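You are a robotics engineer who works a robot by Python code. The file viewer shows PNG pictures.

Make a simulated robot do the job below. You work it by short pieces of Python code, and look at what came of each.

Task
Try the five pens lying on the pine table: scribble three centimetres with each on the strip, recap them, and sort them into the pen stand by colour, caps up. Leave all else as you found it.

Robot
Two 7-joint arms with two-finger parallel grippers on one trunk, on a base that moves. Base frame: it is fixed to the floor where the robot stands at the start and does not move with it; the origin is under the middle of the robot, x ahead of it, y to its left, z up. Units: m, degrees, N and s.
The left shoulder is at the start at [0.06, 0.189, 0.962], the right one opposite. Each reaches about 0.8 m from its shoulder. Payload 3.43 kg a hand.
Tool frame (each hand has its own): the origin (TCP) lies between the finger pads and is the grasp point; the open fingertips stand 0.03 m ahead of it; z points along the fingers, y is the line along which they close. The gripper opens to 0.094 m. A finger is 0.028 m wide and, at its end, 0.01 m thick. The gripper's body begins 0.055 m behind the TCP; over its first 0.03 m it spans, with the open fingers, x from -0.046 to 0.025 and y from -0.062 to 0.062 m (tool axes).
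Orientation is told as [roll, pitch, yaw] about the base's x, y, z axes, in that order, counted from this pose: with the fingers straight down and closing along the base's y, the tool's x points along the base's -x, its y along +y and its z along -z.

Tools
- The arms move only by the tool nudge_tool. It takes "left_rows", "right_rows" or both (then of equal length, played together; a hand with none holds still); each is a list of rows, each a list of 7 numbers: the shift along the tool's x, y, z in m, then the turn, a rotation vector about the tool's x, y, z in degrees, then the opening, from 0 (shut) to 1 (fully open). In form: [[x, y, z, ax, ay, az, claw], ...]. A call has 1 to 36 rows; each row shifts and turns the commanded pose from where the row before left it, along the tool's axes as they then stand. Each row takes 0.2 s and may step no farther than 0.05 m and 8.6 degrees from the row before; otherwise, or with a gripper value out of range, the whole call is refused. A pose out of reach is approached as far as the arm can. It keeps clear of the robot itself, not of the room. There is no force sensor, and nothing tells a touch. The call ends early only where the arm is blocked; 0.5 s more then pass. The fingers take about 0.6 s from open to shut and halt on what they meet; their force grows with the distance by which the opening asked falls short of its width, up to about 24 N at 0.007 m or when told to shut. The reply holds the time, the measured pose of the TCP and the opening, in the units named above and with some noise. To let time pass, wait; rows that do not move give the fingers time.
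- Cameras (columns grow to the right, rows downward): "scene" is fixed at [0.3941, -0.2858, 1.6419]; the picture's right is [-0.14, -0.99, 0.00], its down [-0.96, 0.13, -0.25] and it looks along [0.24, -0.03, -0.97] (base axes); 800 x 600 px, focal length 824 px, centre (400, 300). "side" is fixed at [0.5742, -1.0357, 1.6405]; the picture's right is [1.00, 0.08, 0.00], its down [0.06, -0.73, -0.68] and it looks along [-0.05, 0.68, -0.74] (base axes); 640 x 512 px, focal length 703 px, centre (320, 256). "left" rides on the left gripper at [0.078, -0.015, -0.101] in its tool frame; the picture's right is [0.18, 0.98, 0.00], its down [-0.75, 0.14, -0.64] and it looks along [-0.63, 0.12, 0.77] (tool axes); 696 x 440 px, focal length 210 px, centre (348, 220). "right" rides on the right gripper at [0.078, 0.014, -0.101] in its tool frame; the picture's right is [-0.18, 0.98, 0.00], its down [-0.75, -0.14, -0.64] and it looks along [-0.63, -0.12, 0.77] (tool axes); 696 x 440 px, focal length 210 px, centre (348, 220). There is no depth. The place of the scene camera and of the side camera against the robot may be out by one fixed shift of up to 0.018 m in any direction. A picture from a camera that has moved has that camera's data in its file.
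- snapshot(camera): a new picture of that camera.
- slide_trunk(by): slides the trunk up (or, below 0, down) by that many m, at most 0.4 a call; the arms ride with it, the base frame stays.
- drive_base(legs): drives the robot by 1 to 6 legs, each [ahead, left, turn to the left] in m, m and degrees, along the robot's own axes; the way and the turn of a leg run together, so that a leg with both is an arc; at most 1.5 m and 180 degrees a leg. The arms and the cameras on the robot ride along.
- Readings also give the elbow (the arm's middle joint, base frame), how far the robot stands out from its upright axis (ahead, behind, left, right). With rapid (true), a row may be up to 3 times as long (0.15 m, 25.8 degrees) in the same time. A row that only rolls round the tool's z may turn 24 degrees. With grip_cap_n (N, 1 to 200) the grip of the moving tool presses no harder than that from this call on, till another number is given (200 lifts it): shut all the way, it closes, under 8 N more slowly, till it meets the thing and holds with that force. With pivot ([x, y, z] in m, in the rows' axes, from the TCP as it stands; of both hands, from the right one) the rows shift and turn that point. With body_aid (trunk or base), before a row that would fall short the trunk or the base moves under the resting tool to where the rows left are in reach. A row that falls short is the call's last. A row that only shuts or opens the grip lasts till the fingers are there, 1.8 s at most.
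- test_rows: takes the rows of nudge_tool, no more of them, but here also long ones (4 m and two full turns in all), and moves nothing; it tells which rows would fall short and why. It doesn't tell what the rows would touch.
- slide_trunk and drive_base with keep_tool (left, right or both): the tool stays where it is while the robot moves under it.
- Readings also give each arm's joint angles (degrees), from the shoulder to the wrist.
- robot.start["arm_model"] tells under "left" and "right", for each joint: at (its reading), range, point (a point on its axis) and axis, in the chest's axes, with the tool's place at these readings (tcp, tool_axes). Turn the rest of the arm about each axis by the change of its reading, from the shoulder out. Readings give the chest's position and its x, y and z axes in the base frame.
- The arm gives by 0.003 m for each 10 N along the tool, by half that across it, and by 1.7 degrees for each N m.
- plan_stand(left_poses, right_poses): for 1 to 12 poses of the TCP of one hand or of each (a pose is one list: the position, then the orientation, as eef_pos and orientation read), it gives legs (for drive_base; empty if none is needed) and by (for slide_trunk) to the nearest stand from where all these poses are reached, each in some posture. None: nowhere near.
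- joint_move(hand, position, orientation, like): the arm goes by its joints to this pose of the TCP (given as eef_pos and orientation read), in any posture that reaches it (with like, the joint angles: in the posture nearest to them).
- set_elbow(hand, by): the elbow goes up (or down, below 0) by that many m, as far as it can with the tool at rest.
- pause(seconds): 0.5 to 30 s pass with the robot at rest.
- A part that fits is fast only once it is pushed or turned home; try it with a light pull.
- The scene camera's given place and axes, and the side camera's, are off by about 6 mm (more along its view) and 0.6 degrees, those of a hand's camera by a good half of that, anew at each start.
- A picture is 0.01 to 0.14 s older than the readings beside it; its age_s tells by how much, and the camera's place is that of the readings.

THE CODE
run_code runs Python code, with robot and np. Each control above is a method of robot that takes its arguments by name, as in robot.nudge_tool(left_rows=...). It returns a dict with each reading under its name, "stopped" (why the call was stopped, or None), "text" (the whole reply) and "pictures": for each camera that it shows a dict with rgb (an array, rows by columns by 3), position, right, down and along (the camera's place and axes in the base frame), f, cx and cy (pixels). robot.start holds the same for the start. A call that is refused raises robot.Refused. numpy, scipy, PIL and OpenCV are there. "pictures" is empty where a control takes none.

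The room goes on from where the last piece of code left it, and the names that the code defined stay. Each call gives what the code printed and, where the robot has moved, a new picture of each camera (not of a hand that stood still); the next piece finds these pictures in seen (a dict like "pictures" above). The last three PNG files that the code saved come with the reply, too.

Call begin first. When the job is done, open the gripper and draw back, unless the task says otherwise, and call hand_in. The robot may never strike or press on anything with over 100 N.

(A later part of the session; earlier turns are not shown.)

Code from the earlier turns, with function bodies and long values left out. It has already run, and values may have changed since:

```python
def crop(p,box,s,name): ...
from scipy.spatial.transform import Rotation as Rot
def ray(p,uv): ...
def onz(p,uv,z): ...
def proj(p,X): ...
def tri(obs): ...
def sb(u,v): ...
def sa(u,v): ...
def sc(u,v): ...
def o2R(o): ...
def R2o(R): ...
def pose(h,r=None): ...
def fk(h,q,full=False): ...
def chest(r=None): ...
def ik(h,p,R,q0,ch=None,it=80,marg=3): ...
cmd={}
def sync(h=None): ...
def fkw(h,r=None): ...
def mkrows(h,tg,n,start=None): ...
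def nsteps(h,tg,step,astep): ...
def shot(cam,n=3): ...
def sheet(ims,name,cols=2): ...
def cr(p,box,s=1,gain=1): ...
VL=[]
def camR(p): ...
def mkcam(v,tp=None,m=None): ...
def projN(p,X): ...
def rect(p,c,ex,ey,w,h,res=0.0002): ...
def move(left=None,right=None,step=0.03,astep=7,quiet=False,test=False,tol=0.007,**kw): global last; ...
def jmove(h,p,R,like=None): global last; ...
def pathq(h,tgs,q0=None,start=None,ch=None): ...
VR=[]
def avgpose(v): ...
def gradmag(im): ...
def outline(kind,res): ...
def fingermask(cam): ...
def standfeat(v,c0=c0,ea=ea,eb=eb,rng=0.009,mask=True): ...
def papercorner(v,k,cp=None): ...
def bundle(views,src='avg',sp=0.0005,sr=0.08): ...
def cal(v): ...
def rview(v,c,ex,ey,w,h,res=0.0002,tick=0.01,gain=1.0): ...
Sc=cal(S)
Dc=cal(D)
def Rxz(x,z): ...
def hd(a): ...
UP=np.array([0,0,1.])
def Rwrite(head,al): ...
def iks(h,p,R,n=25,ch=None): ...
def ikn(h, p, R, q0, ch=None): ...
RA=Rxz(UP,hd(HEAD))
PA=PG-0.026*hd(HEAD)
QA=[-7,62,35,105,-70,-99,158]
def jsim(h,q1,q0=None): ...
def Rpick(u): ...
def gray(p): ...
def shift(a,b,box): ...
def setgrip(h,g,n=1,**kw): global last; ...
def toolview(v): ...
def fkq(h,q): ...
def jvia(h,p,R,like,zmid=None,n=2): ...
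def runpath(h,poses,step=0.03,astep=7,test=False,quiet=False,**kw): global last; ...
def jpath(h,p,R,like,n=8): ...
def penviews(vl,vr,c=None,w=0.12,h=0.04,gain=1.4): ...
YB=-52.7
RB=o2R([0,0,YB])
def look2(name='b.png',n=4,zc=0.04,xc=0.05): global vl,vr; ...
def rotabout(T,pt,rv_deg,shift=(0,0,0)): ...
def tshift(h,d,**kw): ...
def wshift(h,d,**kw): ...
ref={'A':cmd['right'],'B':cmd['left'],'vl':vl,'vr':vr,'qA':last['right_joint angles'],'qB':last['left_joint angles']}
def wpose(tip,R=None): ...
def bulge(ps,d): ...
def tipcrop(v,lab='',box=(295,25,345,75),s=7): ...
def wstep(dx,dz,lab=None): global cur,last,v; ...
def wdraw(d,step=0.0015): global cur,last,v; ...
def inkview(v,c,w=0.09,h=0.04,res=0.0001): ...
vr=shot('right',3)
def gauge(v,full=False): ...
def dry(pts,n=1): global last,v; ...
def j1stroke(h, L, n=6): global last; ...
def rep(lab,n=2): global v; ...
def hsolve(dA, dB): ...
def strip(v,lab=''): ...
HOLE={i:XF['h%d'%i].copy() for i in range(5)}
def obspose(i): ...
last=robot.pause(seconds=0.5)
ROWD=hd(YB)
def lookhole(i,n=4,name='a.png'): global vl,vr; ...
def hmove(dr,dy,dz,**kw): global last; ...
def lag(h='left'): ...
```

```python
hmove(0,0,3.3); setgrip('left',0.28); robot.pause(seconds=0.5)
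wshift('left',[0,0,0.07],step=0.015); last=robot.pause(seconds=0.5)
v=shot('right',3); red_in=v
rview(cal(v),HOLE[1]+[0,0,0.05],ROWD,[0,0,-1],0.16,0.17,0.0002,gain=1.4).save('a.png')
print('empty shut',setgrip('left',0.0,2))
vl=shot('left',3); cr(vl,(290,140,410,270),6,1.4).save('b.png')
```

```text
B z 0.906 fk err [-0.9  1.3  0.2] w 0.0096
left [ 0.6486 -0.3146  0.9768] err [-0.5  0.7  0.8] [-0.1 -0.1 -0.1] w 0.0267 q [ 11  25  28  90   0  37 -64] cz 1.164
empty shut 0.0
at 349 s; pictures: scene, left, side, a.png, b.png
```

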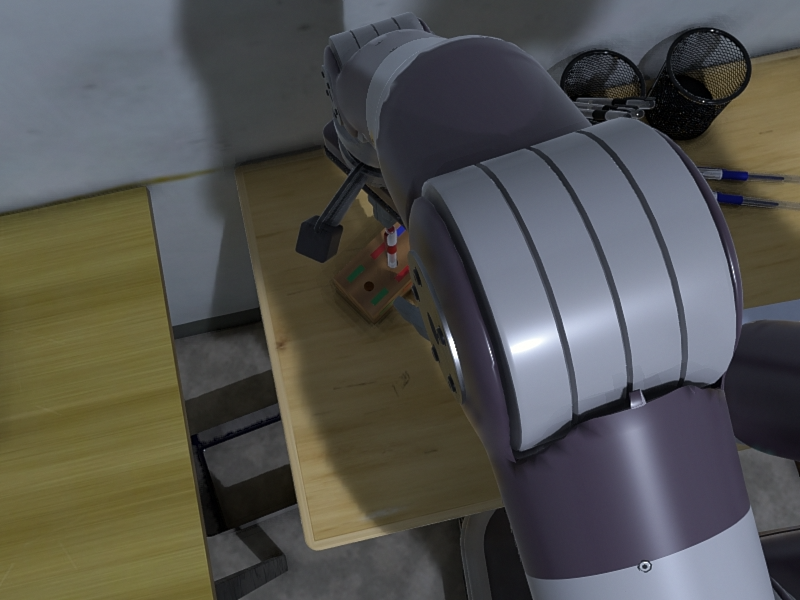

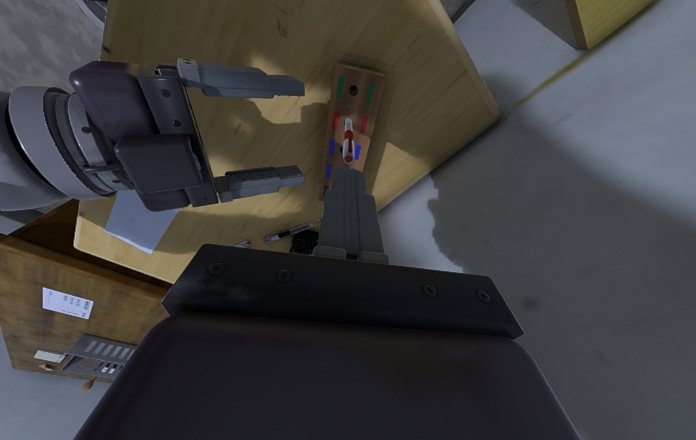

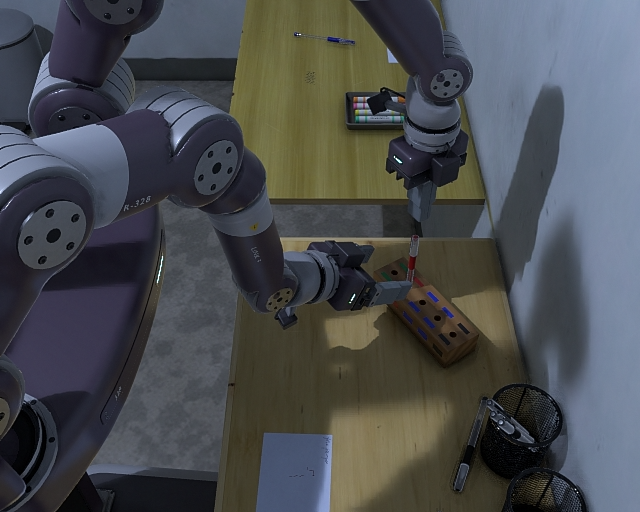

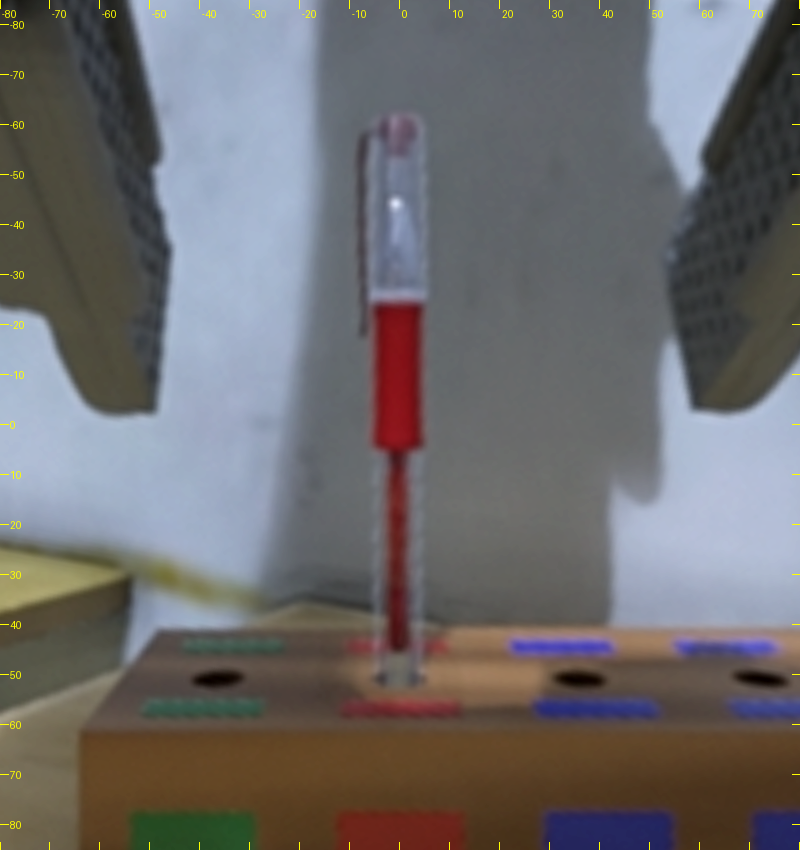

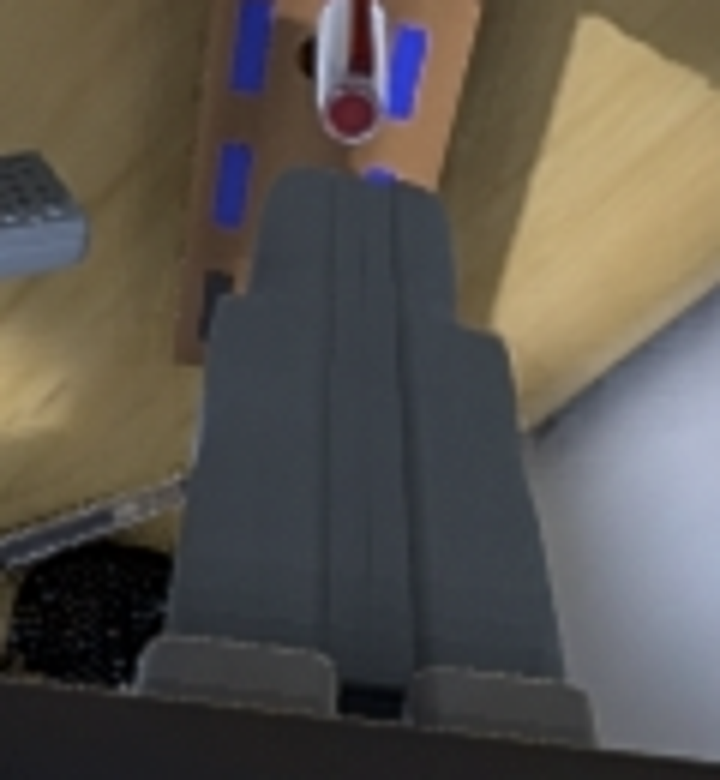

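```python
tshift('right',[0,0,-0.05])
T=wpose([0.52,-0.62,0.86]); move(right=T)
q,e=ik('right',[0.52,-0.88,0.98],o2R([0,0,-90]),[20,20,20,115,0,25,70]); print(q,e); jsim('right',q)
jmove('right',np.array([0.52,-0.88,0.98]),o2R([0,0,-90]),q)
move(left=([0.56,-0.45,1.0],o2R([0,0,-20]),0.6))
move(left=([0.56,-0.66,0.93],o2R([0,0,0]),0.6)); last=robot.pause(seconds=0.5)
vl=cal(shot('left',4))
sheet([rview(x,[0.52,-0.69,0.7461],[0,-1,0],[-1,0,0],0.40,0.18,0.0003,tick=0.02) for x in (vl,cal(VR[5]))],'a.png',1)
```

```text
right [ 0.5597 -0.3896  0.8972] err [1.7 0.3 0.2] [0.1 0.1 0.1] w 0.0749 q [-57  35  53  86  18 -54  -2] cz 1.164
right [ 0.5211 -0.6037  0.9373] err [ 0.9 -2.1  0.5] [0.2 0.1 0.1] w 0.0749 q [  3  26  50 103 -93 -60   1] cz 1.1635
[ 22.5909  14.5048  22.0107 122.2388   0.1474  21.2194  67.2771] 1.091582413312524e-05
  tcp [ 0.521 -0.603  0.938] tip [ 0.521 -0.625  0.847] cam [ 0.521 -0.753  0.897]
  tcp [ 0.572 -0.641  0.928] tip [ 0.554 -0.674  0.842] cam [ 0.519 -0.787  0.913]
  tcp [ 0.609 -0.692  0.924] tip [ 0.57  -0.724  0.845] cam [ 0.508 -0.81   0.933]
  tcp [ 0.628 -0.748  0.926] tip [ 0.57  -0.766  0.854] cam [ 0.492 -0.819  0.955]
  tcp [ 0.627 -0.802  0.932] tip [ 0.559 -0.797  0.868] cam [ 0.48  -0.816  0.979]
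  tcp [ 0.61  -0.846  0.941] tip [ 0.543 -0.812  0.885] cam [ 0.475 -0.804  1.005]
  tcp [ 0.582 -0.875  0.952] tip [ 0.528 -0.814  0.905] cam [ 0.481 -0.788  1.032]
  tcp [ 0.55  -0.886  0.964] tip [ 0.52  -0.805  0.928] cam [ 0.497 -0.775  1.06 ]
  tcp [ 0.52 -0.88  0.98] tip [ 0.52  -0.79   0.954] cam [ 0.52 -0.77  1.09]
J right [ 0.5204 -0.8809  0.9794] err [ 0.4 -0.9 -0.6] [-0.   0.1 -0. ] q [ 23  12  28 118   0  22  68] cz 1.1687 None
left [ 0.5619 -0.4504  1.0013] err [ 1.9 -0.4  1.3] [0.1 0.2 0.1] w 0.0566 q [-11   5  35 107   0  32  -9] cz 1.1602
left [ 0.5613 -0.6607  0.9318] err [ 1.3 -0.7  1.8] [0.  0.1 0. ] w 0.0566 q [-41  29  32  85   0  33  41] cz 1.1617
at 359 s; pictures: scene, right, left, side, a.png
```

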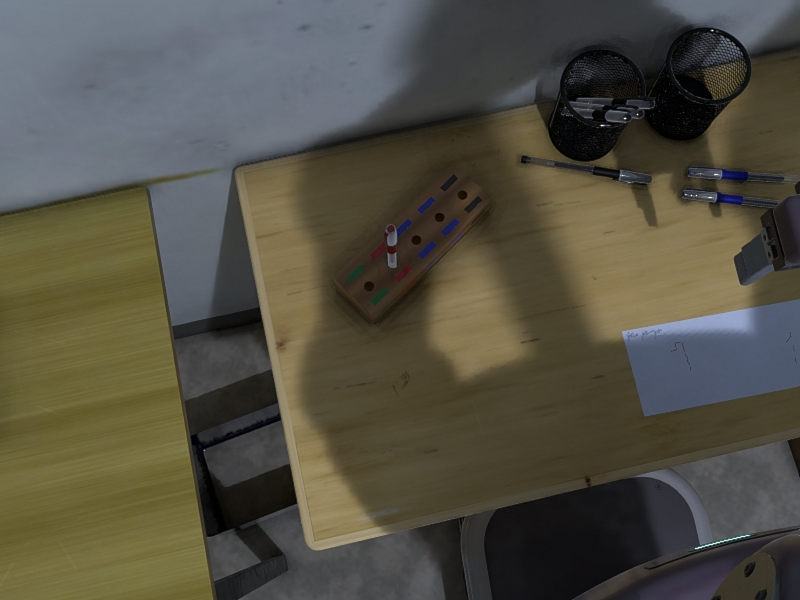

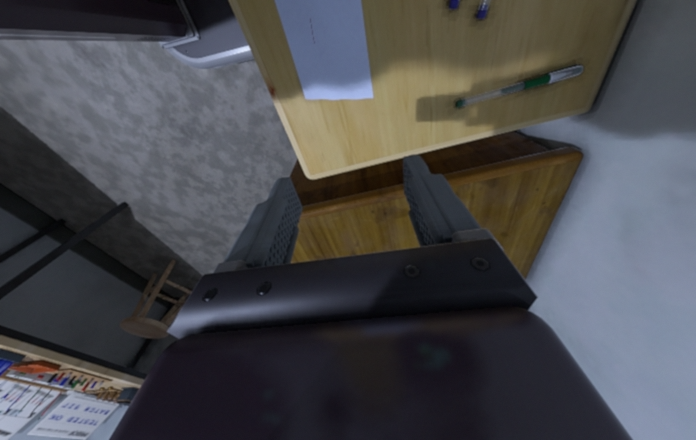

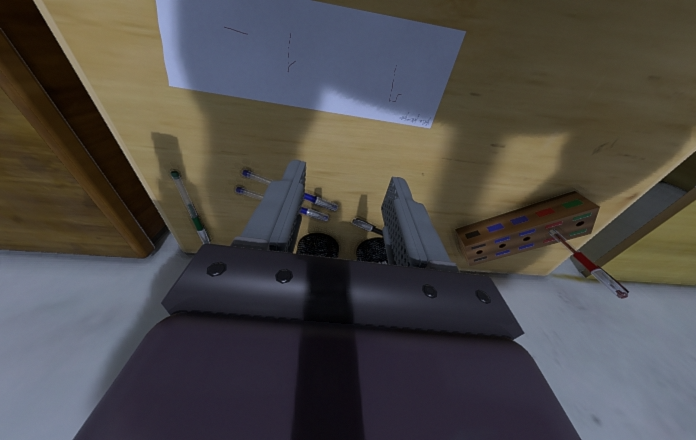

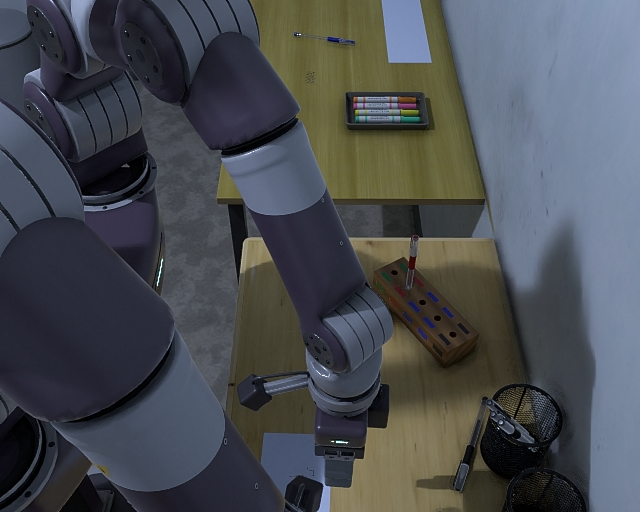

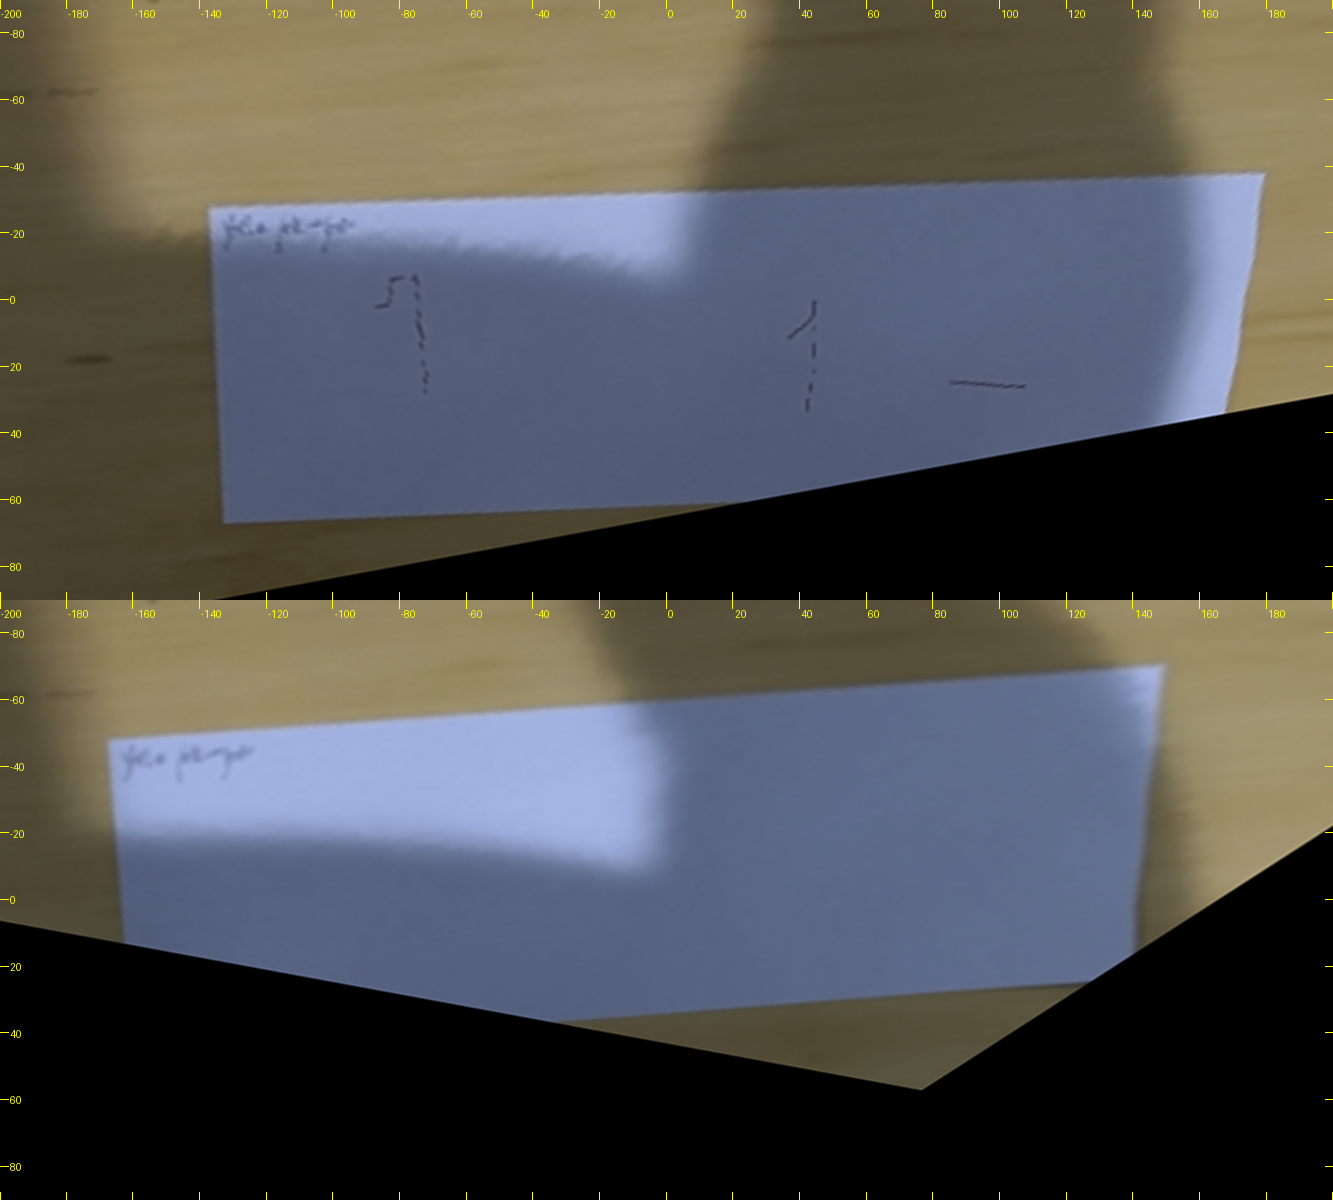

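```python
move(right=([0.50,-0.97,1.02],o2R([0,0,-20])))
def se2(a0,a1,b0,b1):
    a0,a1,b0,b1=[np.array([*x[:2],0.]) for x in (a0,a1,b0,b1)]
    th=np.arctan2(*(b1-b0)[1::-1])-np.arctan2(*(a1-a0)[1::-1]); Q=Rot.from_rotvec([0,0,th]).as_matrix()
    return Q,(b0+b1)/2-Q@(a0+a1)/2
P0,P3=np.array([0.5682,-0.5222]),np.array([0.5905,-0.8397])
Q,t=se2([0.5478,-0.5525],[0.558,-0.8697],P0,P3)
c=np.array([0.5055,-0.70,0]); Rz=o2R([0,0,0])
move(left=(c+[0,0,0.80],Rz,0.7)); move(left=(c+[0,0,0.778],Rz),step=0.008); last=robot.pause(seconds=0.5); l0=lag(); print('lag',l0)
for z in [0.776,0.775,0.774,0.773,0.772]:
    move(left=(c+[0,0,z],Rz),quiet=True); last=robot.pause(seconds=0.5); print(z,lag())
    if lag()-l0>1.2: break
move(left=(Q@c+t+[0,0,z],Q@Rz),step=0.003); last=robot.pause(seconds=0.5); print(lag())
wshift('left',[0,0,0.02],step=0.005)
move(left=([0.58,-0.66,0.93],o2R([0,0,0]),0.6)); last=robot.pause(seconds=0.5)
vl=cal(shot('left',4))
sheet([rview(x,[0.52,-0.69,0.7461],[0,-1,0],[-1,0,0],0.40,0.18,0.0003,tick=0.02) for x in (vl,)],'a.png',1)
```

```text
right [ 0.5    -0.9694  1.0197] err [ 0.   0.6 -0.3] [ 0.   0.  -0.2] w 0.0749 q [ 38  10  23 114   0  34 -18] cz 1.1617
left [ 0.5073 -0.6999  0.8003] err [1.8 0.1 0.3] [ 0.1  0.2 -0. ] w 0.0657 q [-50  47  38  76   0  20  50] cz 1.1617
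left [ 0.5071 -0.6991  0.7793] err [1.6 0.9 1.3] [ 0.1  0.2 -0. ] w 0.0657 q [-50  51  37  73   0  19  50] cz 1.1613
lag 1.8250013579672597
0.776 0.95128323580429
0.775 1.9815109097642836
0.774 3.156504414722594
left [ 0.5322 -0.6711  0.7762] err [0.6 0.6 2.2] [-0.   0.3  0. ] w 0.0657 q [-44  51  38  73   1  18  46] cz 1.1614
2.7650017837081986
left [ 0.5306 -0.672   0.7953] err [-1.  -0.3  1.3] [ 0.1  0.4 -0.1] w 0.0657 q [-45  48  38  76   1  19  46] cz 1.1613
left [ 0.5798 -0.6597  0.9319] err [-0.2  0.3  1.9] [-0.1  0.3  0.2] w 0.0569 q [-39  32  31  82   0  35  39] cz 1.1613
at 375 s; pictures: scene, right, left, side, a.png
```

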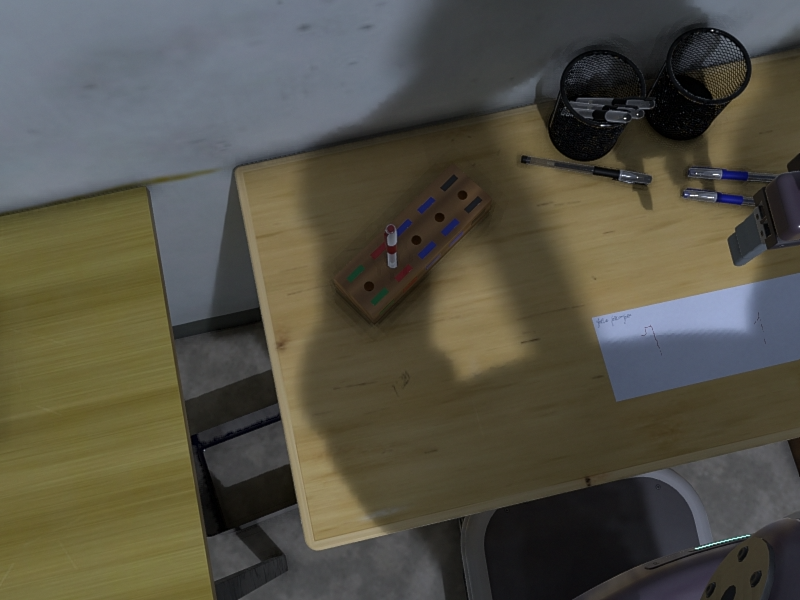

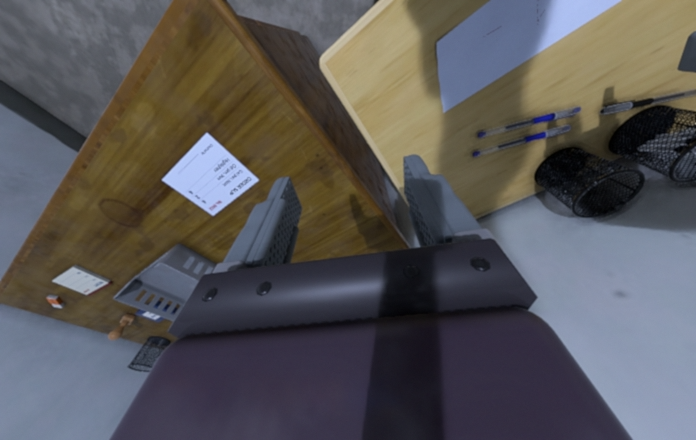

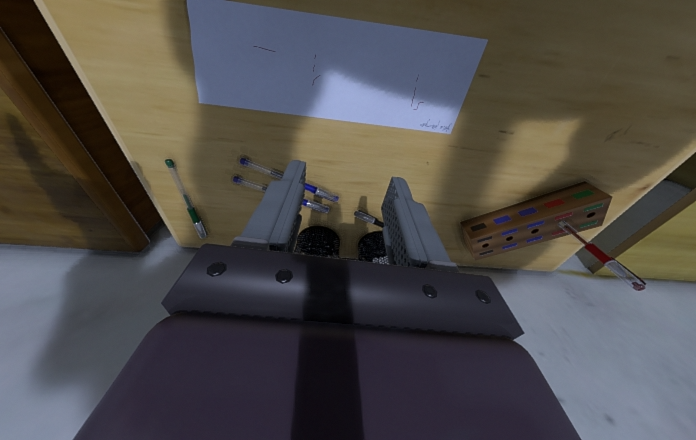

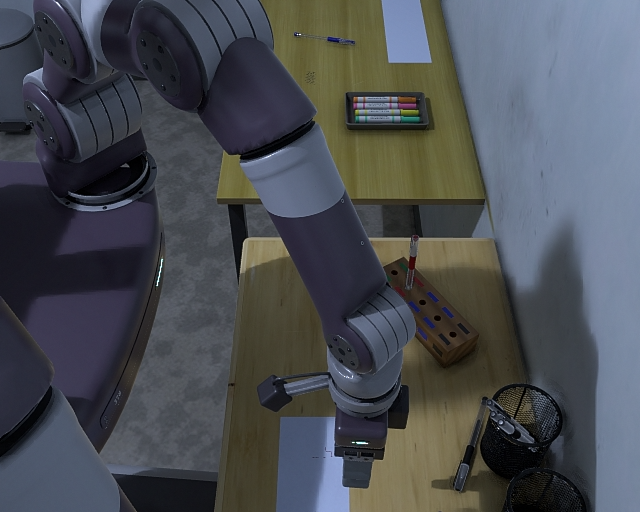

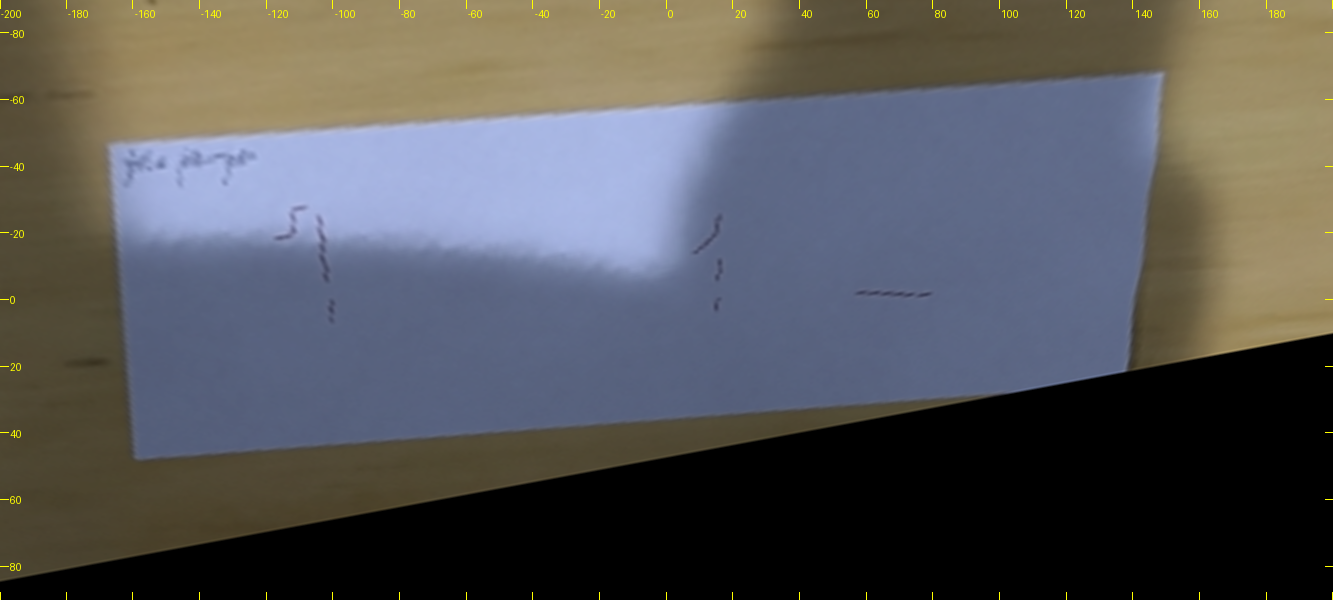

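```python
for a in [sa(610,335),sa(553,375),sa(500,392)]:
    print([ (tri([(Sc,a),(Dc,b)])[0].round(3),tri([(Sc,a),(Dc,b)])[1][0]) for b in [sc(803,603),sc(815,645),sc(843,673)]])
print('cup2',onz(Sc,sa(835,182),0.8447),np.linalg.norm(onz(Sc,sa(835,182),0.8447)-onz(Sc,sa(1005,190),0.8447)))
s1=cal(shot('scene',4))
rview(s1,[0.74,-0.62,0.751],[0,-1,0],[-1,0,0],0.36,0.2,0.00027,tick=0.02,gain=1.3).save('a.png')
sheet([rview(cal(x),[0.77,-0.6,0.83],[1,0,0],[0,0,-1],0.2,0.2,0.0003,tick=0.02,gain=1.4) for x in (ref['vr'],VL[7])],'b.png')
```

```text
[(array([ 0.734, -0.582,  0.906]), 0.0015), (array([ 0.741, -0.588,  0.89 ]), 0.002), (array([ 0.749, -0.592,  0.879]), 0.0008)]
[(array([ 0.736, -0.572,  0.889]), 0.0006), (array([ 0.742, -0.578,  0.873]), 0.0001), (array([ 0.751, -0.583,  0.861]), 0.003)]
[(array([ 0.739, -0.563,  0.875]), 0.0002), (array([ 0.746, -0.57 ,  0.858]), 0.0003), (array([ 0.755, -0.574,  0.846]), 0.0027)]
cup2 [ 0.7989 -0.675   0.8447] 0.0447898525494669
at 375 s; pictures: a.png, b.png
```

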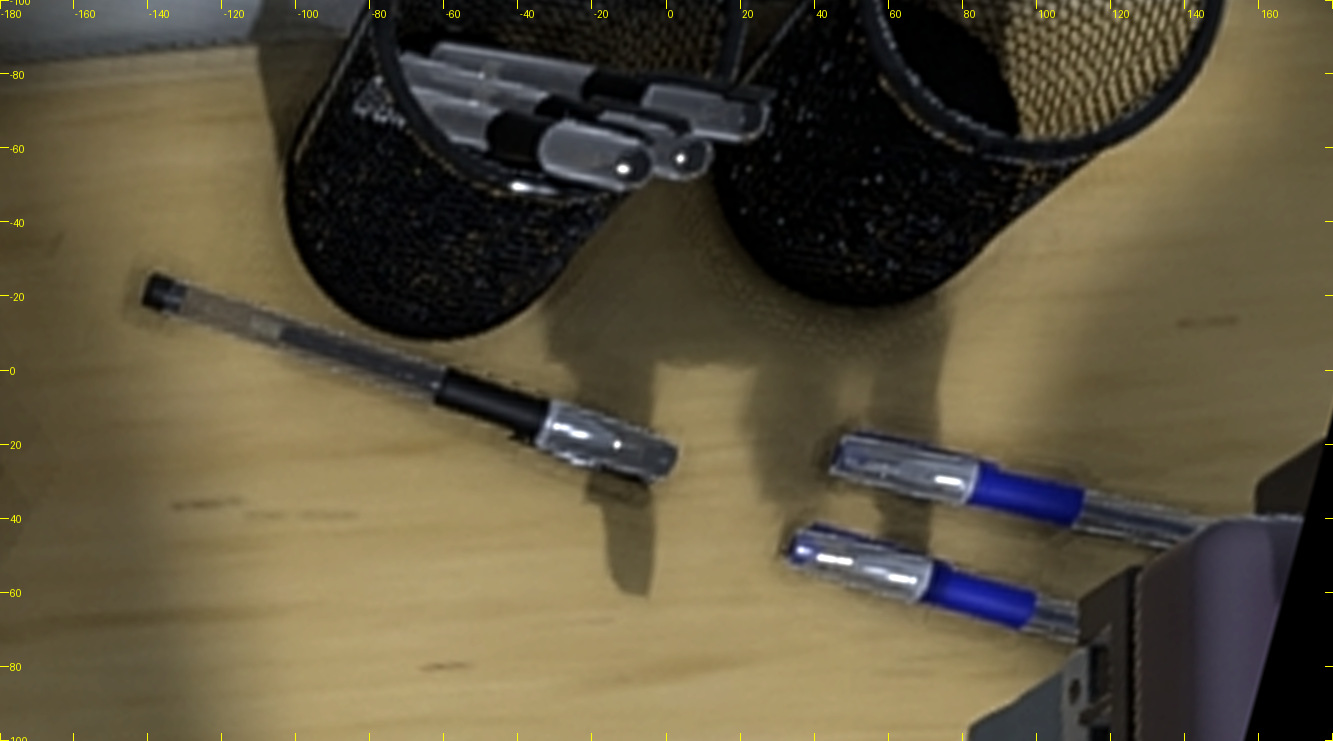

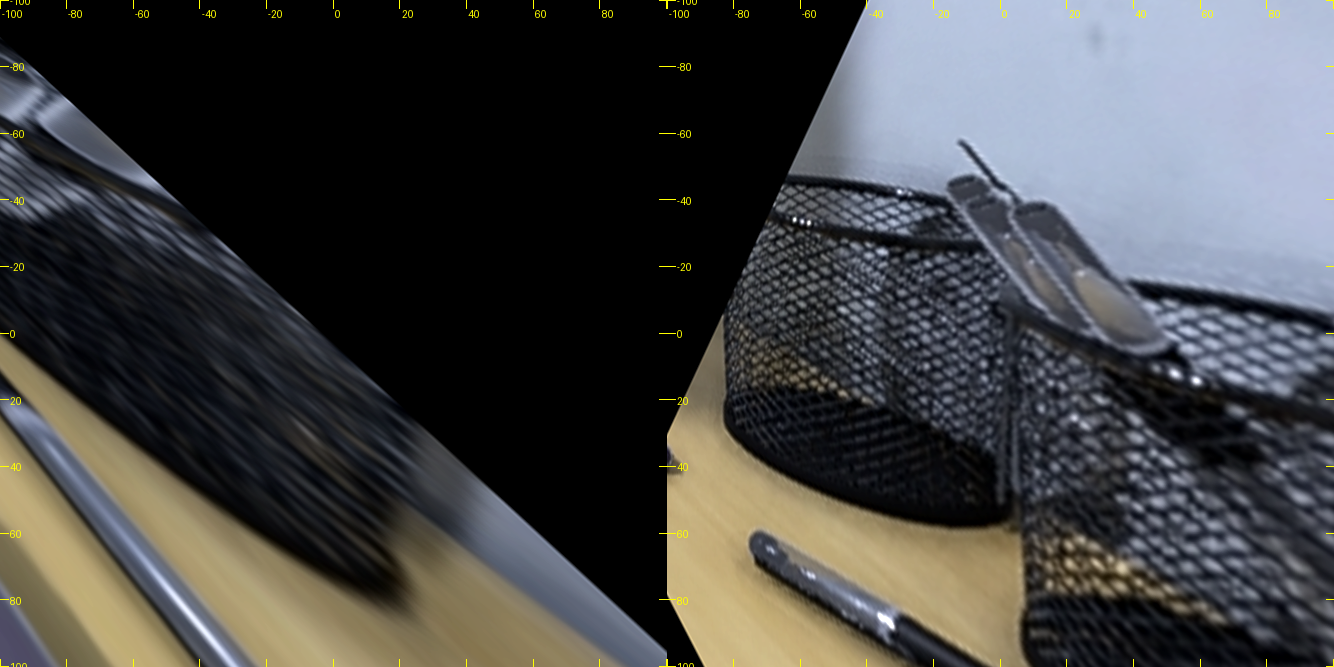

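```python
BP=(np.array([0.48,-0.27,1.05]),RB)
move(left=([0.54,-0.50,1.02],o2R([0,0,-30]))); move(left=(*BP,0.3))
def unit(a): a=np.array([a[0],a[1],0.]); return a/np.linalg.norm(a)
def hover(g,u,op=0.22,z=0.805):
    global last,vr
    R=Rpick(u); move(right=([g[0],g[1],0.90],R,op)); move(right=([g[0],g[1],z],R),step=0.015); last=robot.pause(seconds=0.5)
    vr=cal(shot('right',3))
    rview(vr,[g[0],g[1],0.751],R[:,0],-R[:,1],0.2,0.08,0.00015,gain=1.3).save('a.png')
u=unit([0.25,0.968]); g=np.array([0.692,-0.6525,0])-0.085*u
pathq('right',[([0.60,-0.80,0.96],Rpick(u)),([g[0],g[1],0.9],Rpick(u)),([g[0],g[1],0.775],Rpick(u))])
move(right=([0.60,-0.80,0.96],Rpick(u),0.22))
hover(g,u)
```

```text
left [ 0.5403 -0.4995  1.0199] err [ 0.3  0.5 -0.1] [ 0.1 -0.   0.2] w 0.0569 q [-20   2  34 109   0  35  -9] cz 1.1618
left [ 0.4774 -0.2688  1.0509] err [-2.6  1.2  0.9] [-0.1  0.2  0.3] w 0.0288 q [ 28  -8  31 121   0  35 -80] cz 1.1694
   [ 0.6  -0.8   0.96] [   0.    0. -104.] [  5.  22.  28. 104.   0.  26.  99.] maxerr 0.0000 min|j6| 26
   [ 0.6707 -0.7348  0.9   ] [   0.    0. -104.] [ -4.  41.  25.  85.   0.  29. 109.] maxerr 0.0002 min|j6| 26
   [ 0.6707 -0.7348  0.775 ] [   0.    0. -104.] [ -4.  60.  27.  73.   0.  20. 109.] maxerr 0.0002 min|j6| 20
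right [ 0.5994 -0.798   0.9592] err [-0.6  2.  -0.8] [-0.2  0.   0.1] w 0.0205 q [  5  20  28 104   0  27 100] cz 1.1609
right [ 0.6707 -0.733   0.8998] err [-0.   1.8 -0.2] [-0.1 -0.1  0.2] w 0.0205 q [ -5  39  26  86   0  30 109] cz 1.1609
right [ 0.6706 -0.7357  0.8042] err [-0.1 -0.9 -0.8] [-0.1  0.   0.2] w 0.0205 q [ -4  53  28  77   0  22 109] cz 1.1609
at 387 s; pictures: scene, right, left, side, a.png
```

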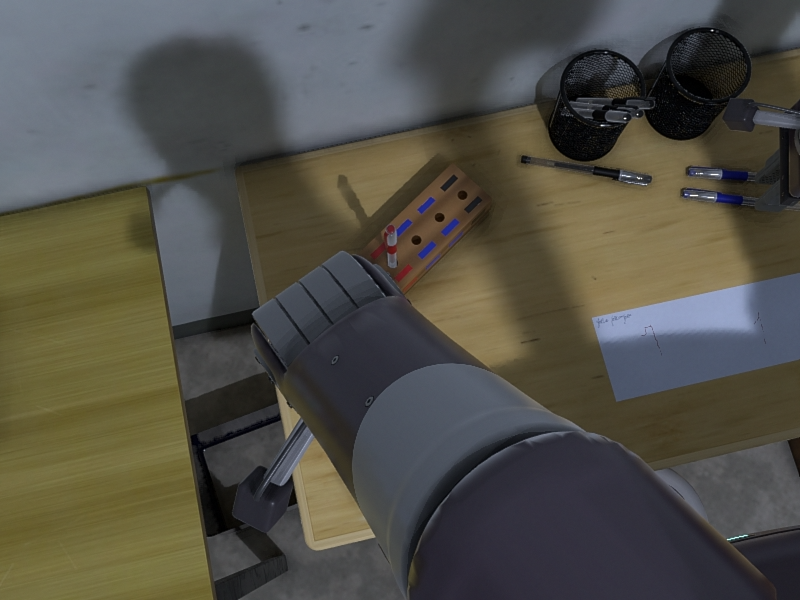

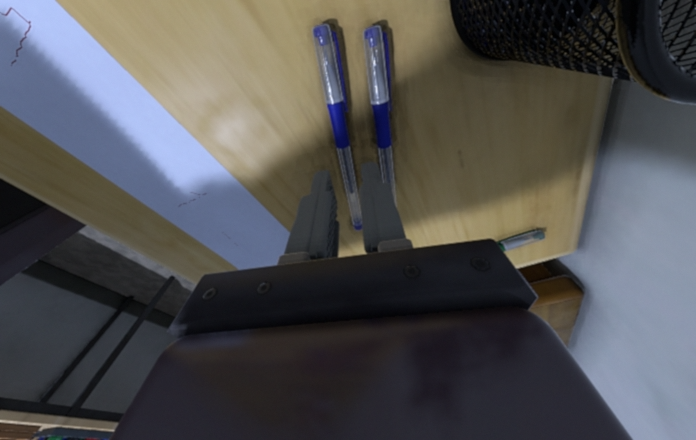

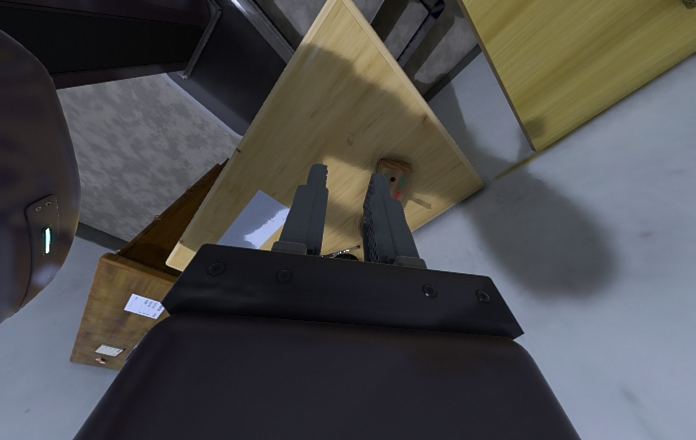

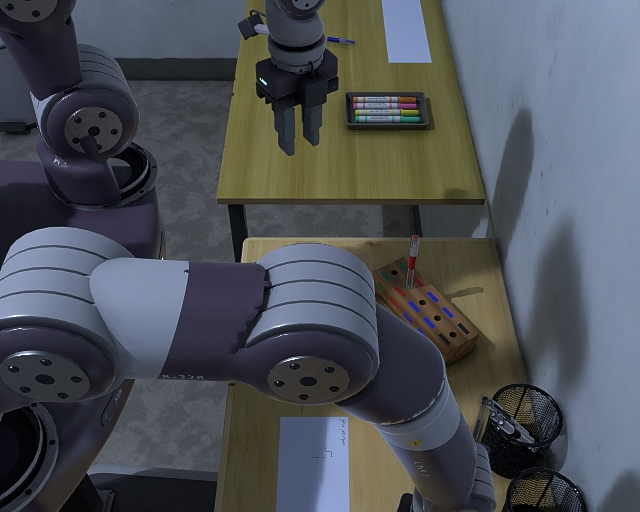

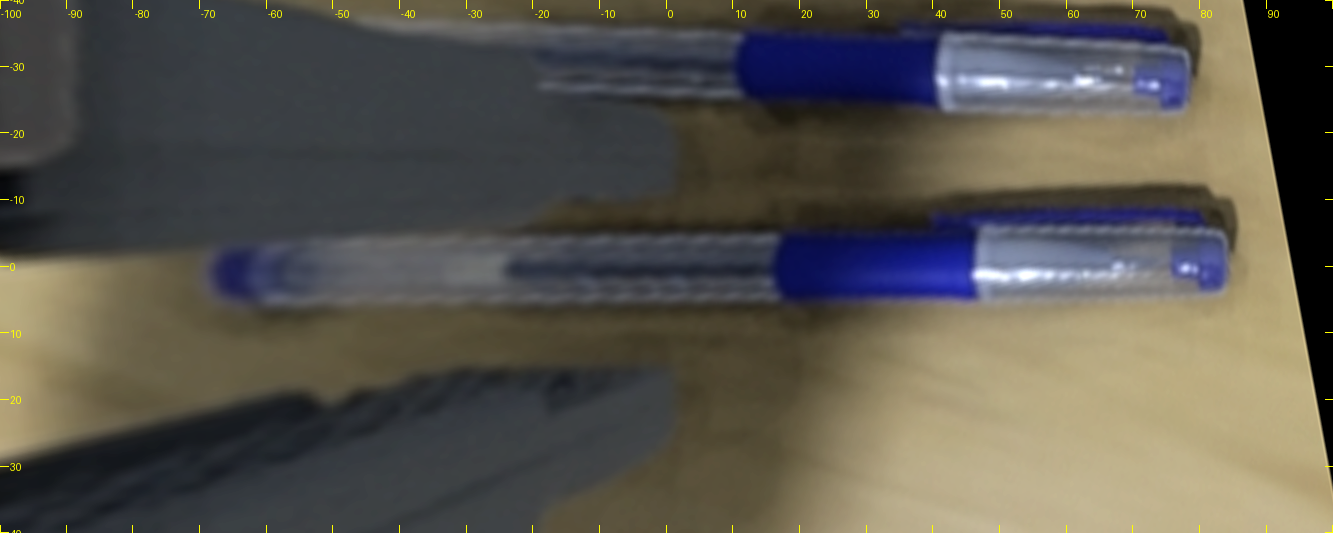

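```python
def grasp(g,u,h='right',R=None):
    global last
    R=Rpick(u) if R is None else R; es=[]
    for z in (0.785,0.781,0.778):
        move(**{h:([g[0],g[1],z],R)},step=0.01,quiet=True); es.append(pose(h)[0][2]-z)
    z=0.7750-np.mean(es); print('z offset',np.round(np.array(es)*1000,1))
    move(**{h:([g[0],g[1],z],R)}); robot.pause(seconds=0.5)
    w=setgrip(h,0.14); w=setgrip(h,0.0,2); print('width',w); assert 0.006<w<0.0115
    move(**{h:([g[0],g[1],0.80],R)},step=0.01,quiet=True); last=robot.pause(seconds=0.5)
def to_two():
    global last
    p,R=cmd['right']; move(right=([p[0],p[1],0.97],R),quiet=True); move(right=([0.50,-0.60,0.98],R))
    q0=np.array(last['right_joint angles'])
    for q6 in (5,-25):
        q=q0.copy(); q[5]=q6; X,T=fkq('right',q); jmove('right',X,T,q)
    ps=jpath('right',PA,RA,QA); runpath('right',ps)
grasp(g,u)
vA0=shot('right',3); rview(toolview(vA0),[0.02,0,0.0235],[1,0,0],[0,-1,0],0.16,0.04,0.000125,gain=1.4).save('a.png')
to_two()
```

```text
z offset [-1.2 -1.5 -2.2]
right [ 0.6707 -0.7345  0.7756] err [-0.   0.3 -1. ] [-0.1 -0.1  0.2] w 0.0205 q [ -4  58  28  74   0  20 109] cz 1.1609
width 0.0081
right [ 0.5006 -0.6002  0.9798] err [ 0.6 -0.2 -0.2] [-0.1  0.1  0.2] w 0.0081 q [-34   9  32 114   0  25 138] cz 1.1616
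J right [ 0.5595 -0.5602  0.9924] err [ 0.9  0.7 -0.3] [-0.1 -0.1 -0.3] q [-34   8  34 112  -4   6 142] cz 1.1616 None
J right [ 0.6311 -0.5133  1.0539] err [-0.3 -0.4  0.5] [-0.2 -0.1 -0.4] q [-34   6  38 110   2 -24 137] cz 1.1653 None
right [ 0.5118 -0.5441  0.9192] err [-1.5  1.  -0.8] [ 0.2  0.1 -0.1] w 0.0081 q [ -7  50  56  92 -70 -97 163] cz 1.165
at 401 s; pictures: scene, right, side, a.png
```

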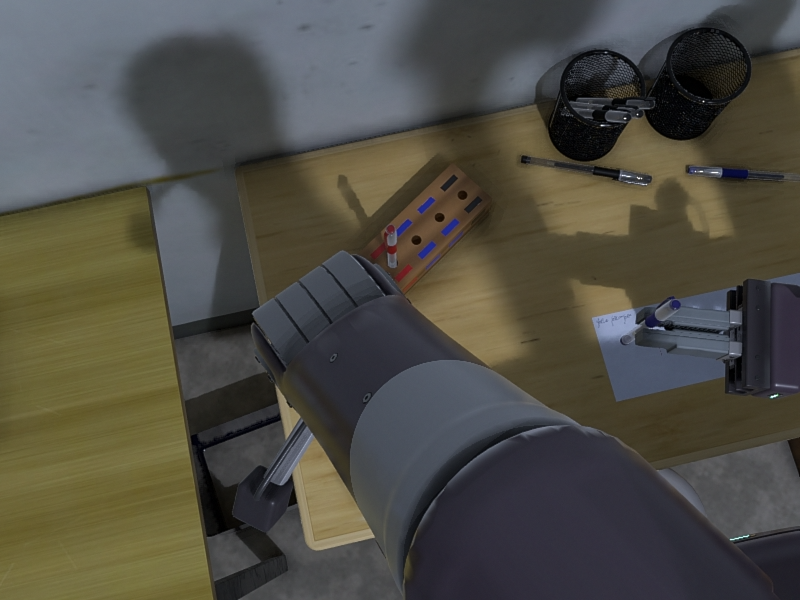

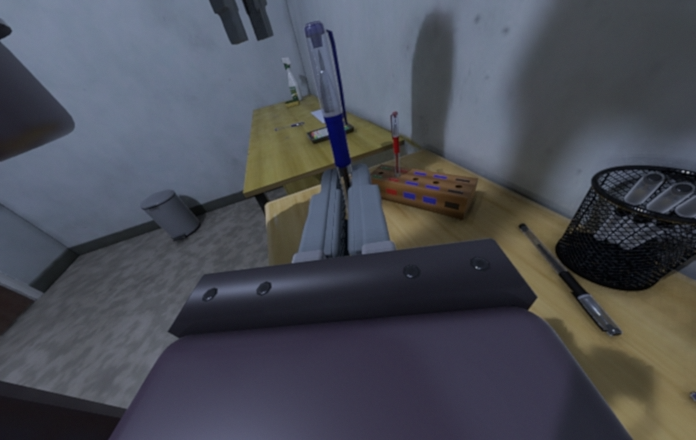

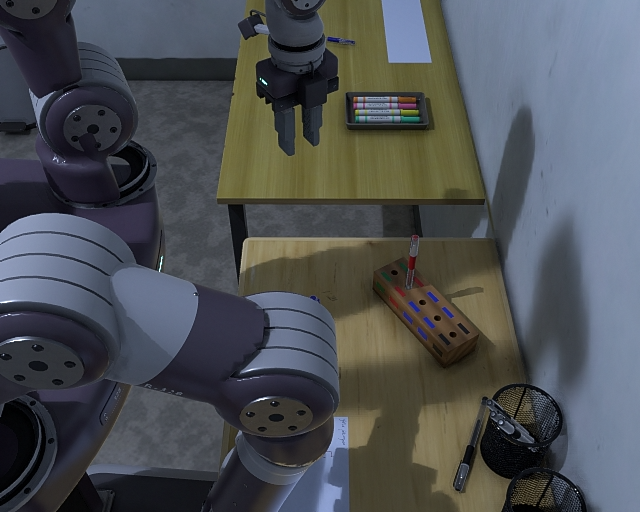

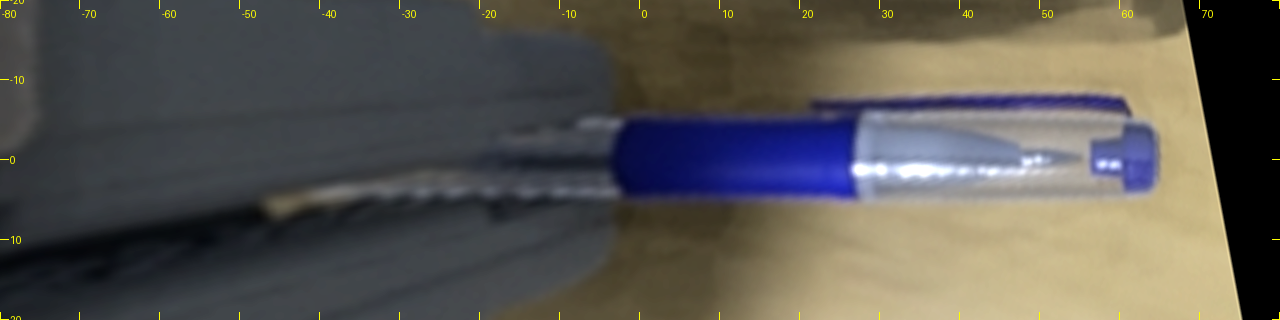

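```python
def overcap(yaw,xA=0.0845):
    global RBc,last
    RBc=o2R([0,0,yaw]); pA,RA_=cmd['right']; c=pA+RA_@[xA-0.012,0,0.0227]; top=(pA+RA_@[xA,0,0.0227])[2]
    move(left=([c[0],c[1]+0.02,1.07],RBc,0.25),quiet=True); move(left=([c[0],c[1],top+0.04],RBc),quiet=True)
    move(left=([c[0],c[1],top+0.0045],RBc),step=0.01); last=robot.pause(seconds=0.5); look2()
overcap(-5)
```

```text
left [ 0.522  -0.5234  1.0091] err [ 2.9 -0.2  0.1] [-0.2  0.3  0.2] w 0.0236 q [-26   4  33 112   0  32  21] cz 1.1613
at 407 s; pictures: scene, right, left, side, b.png
```

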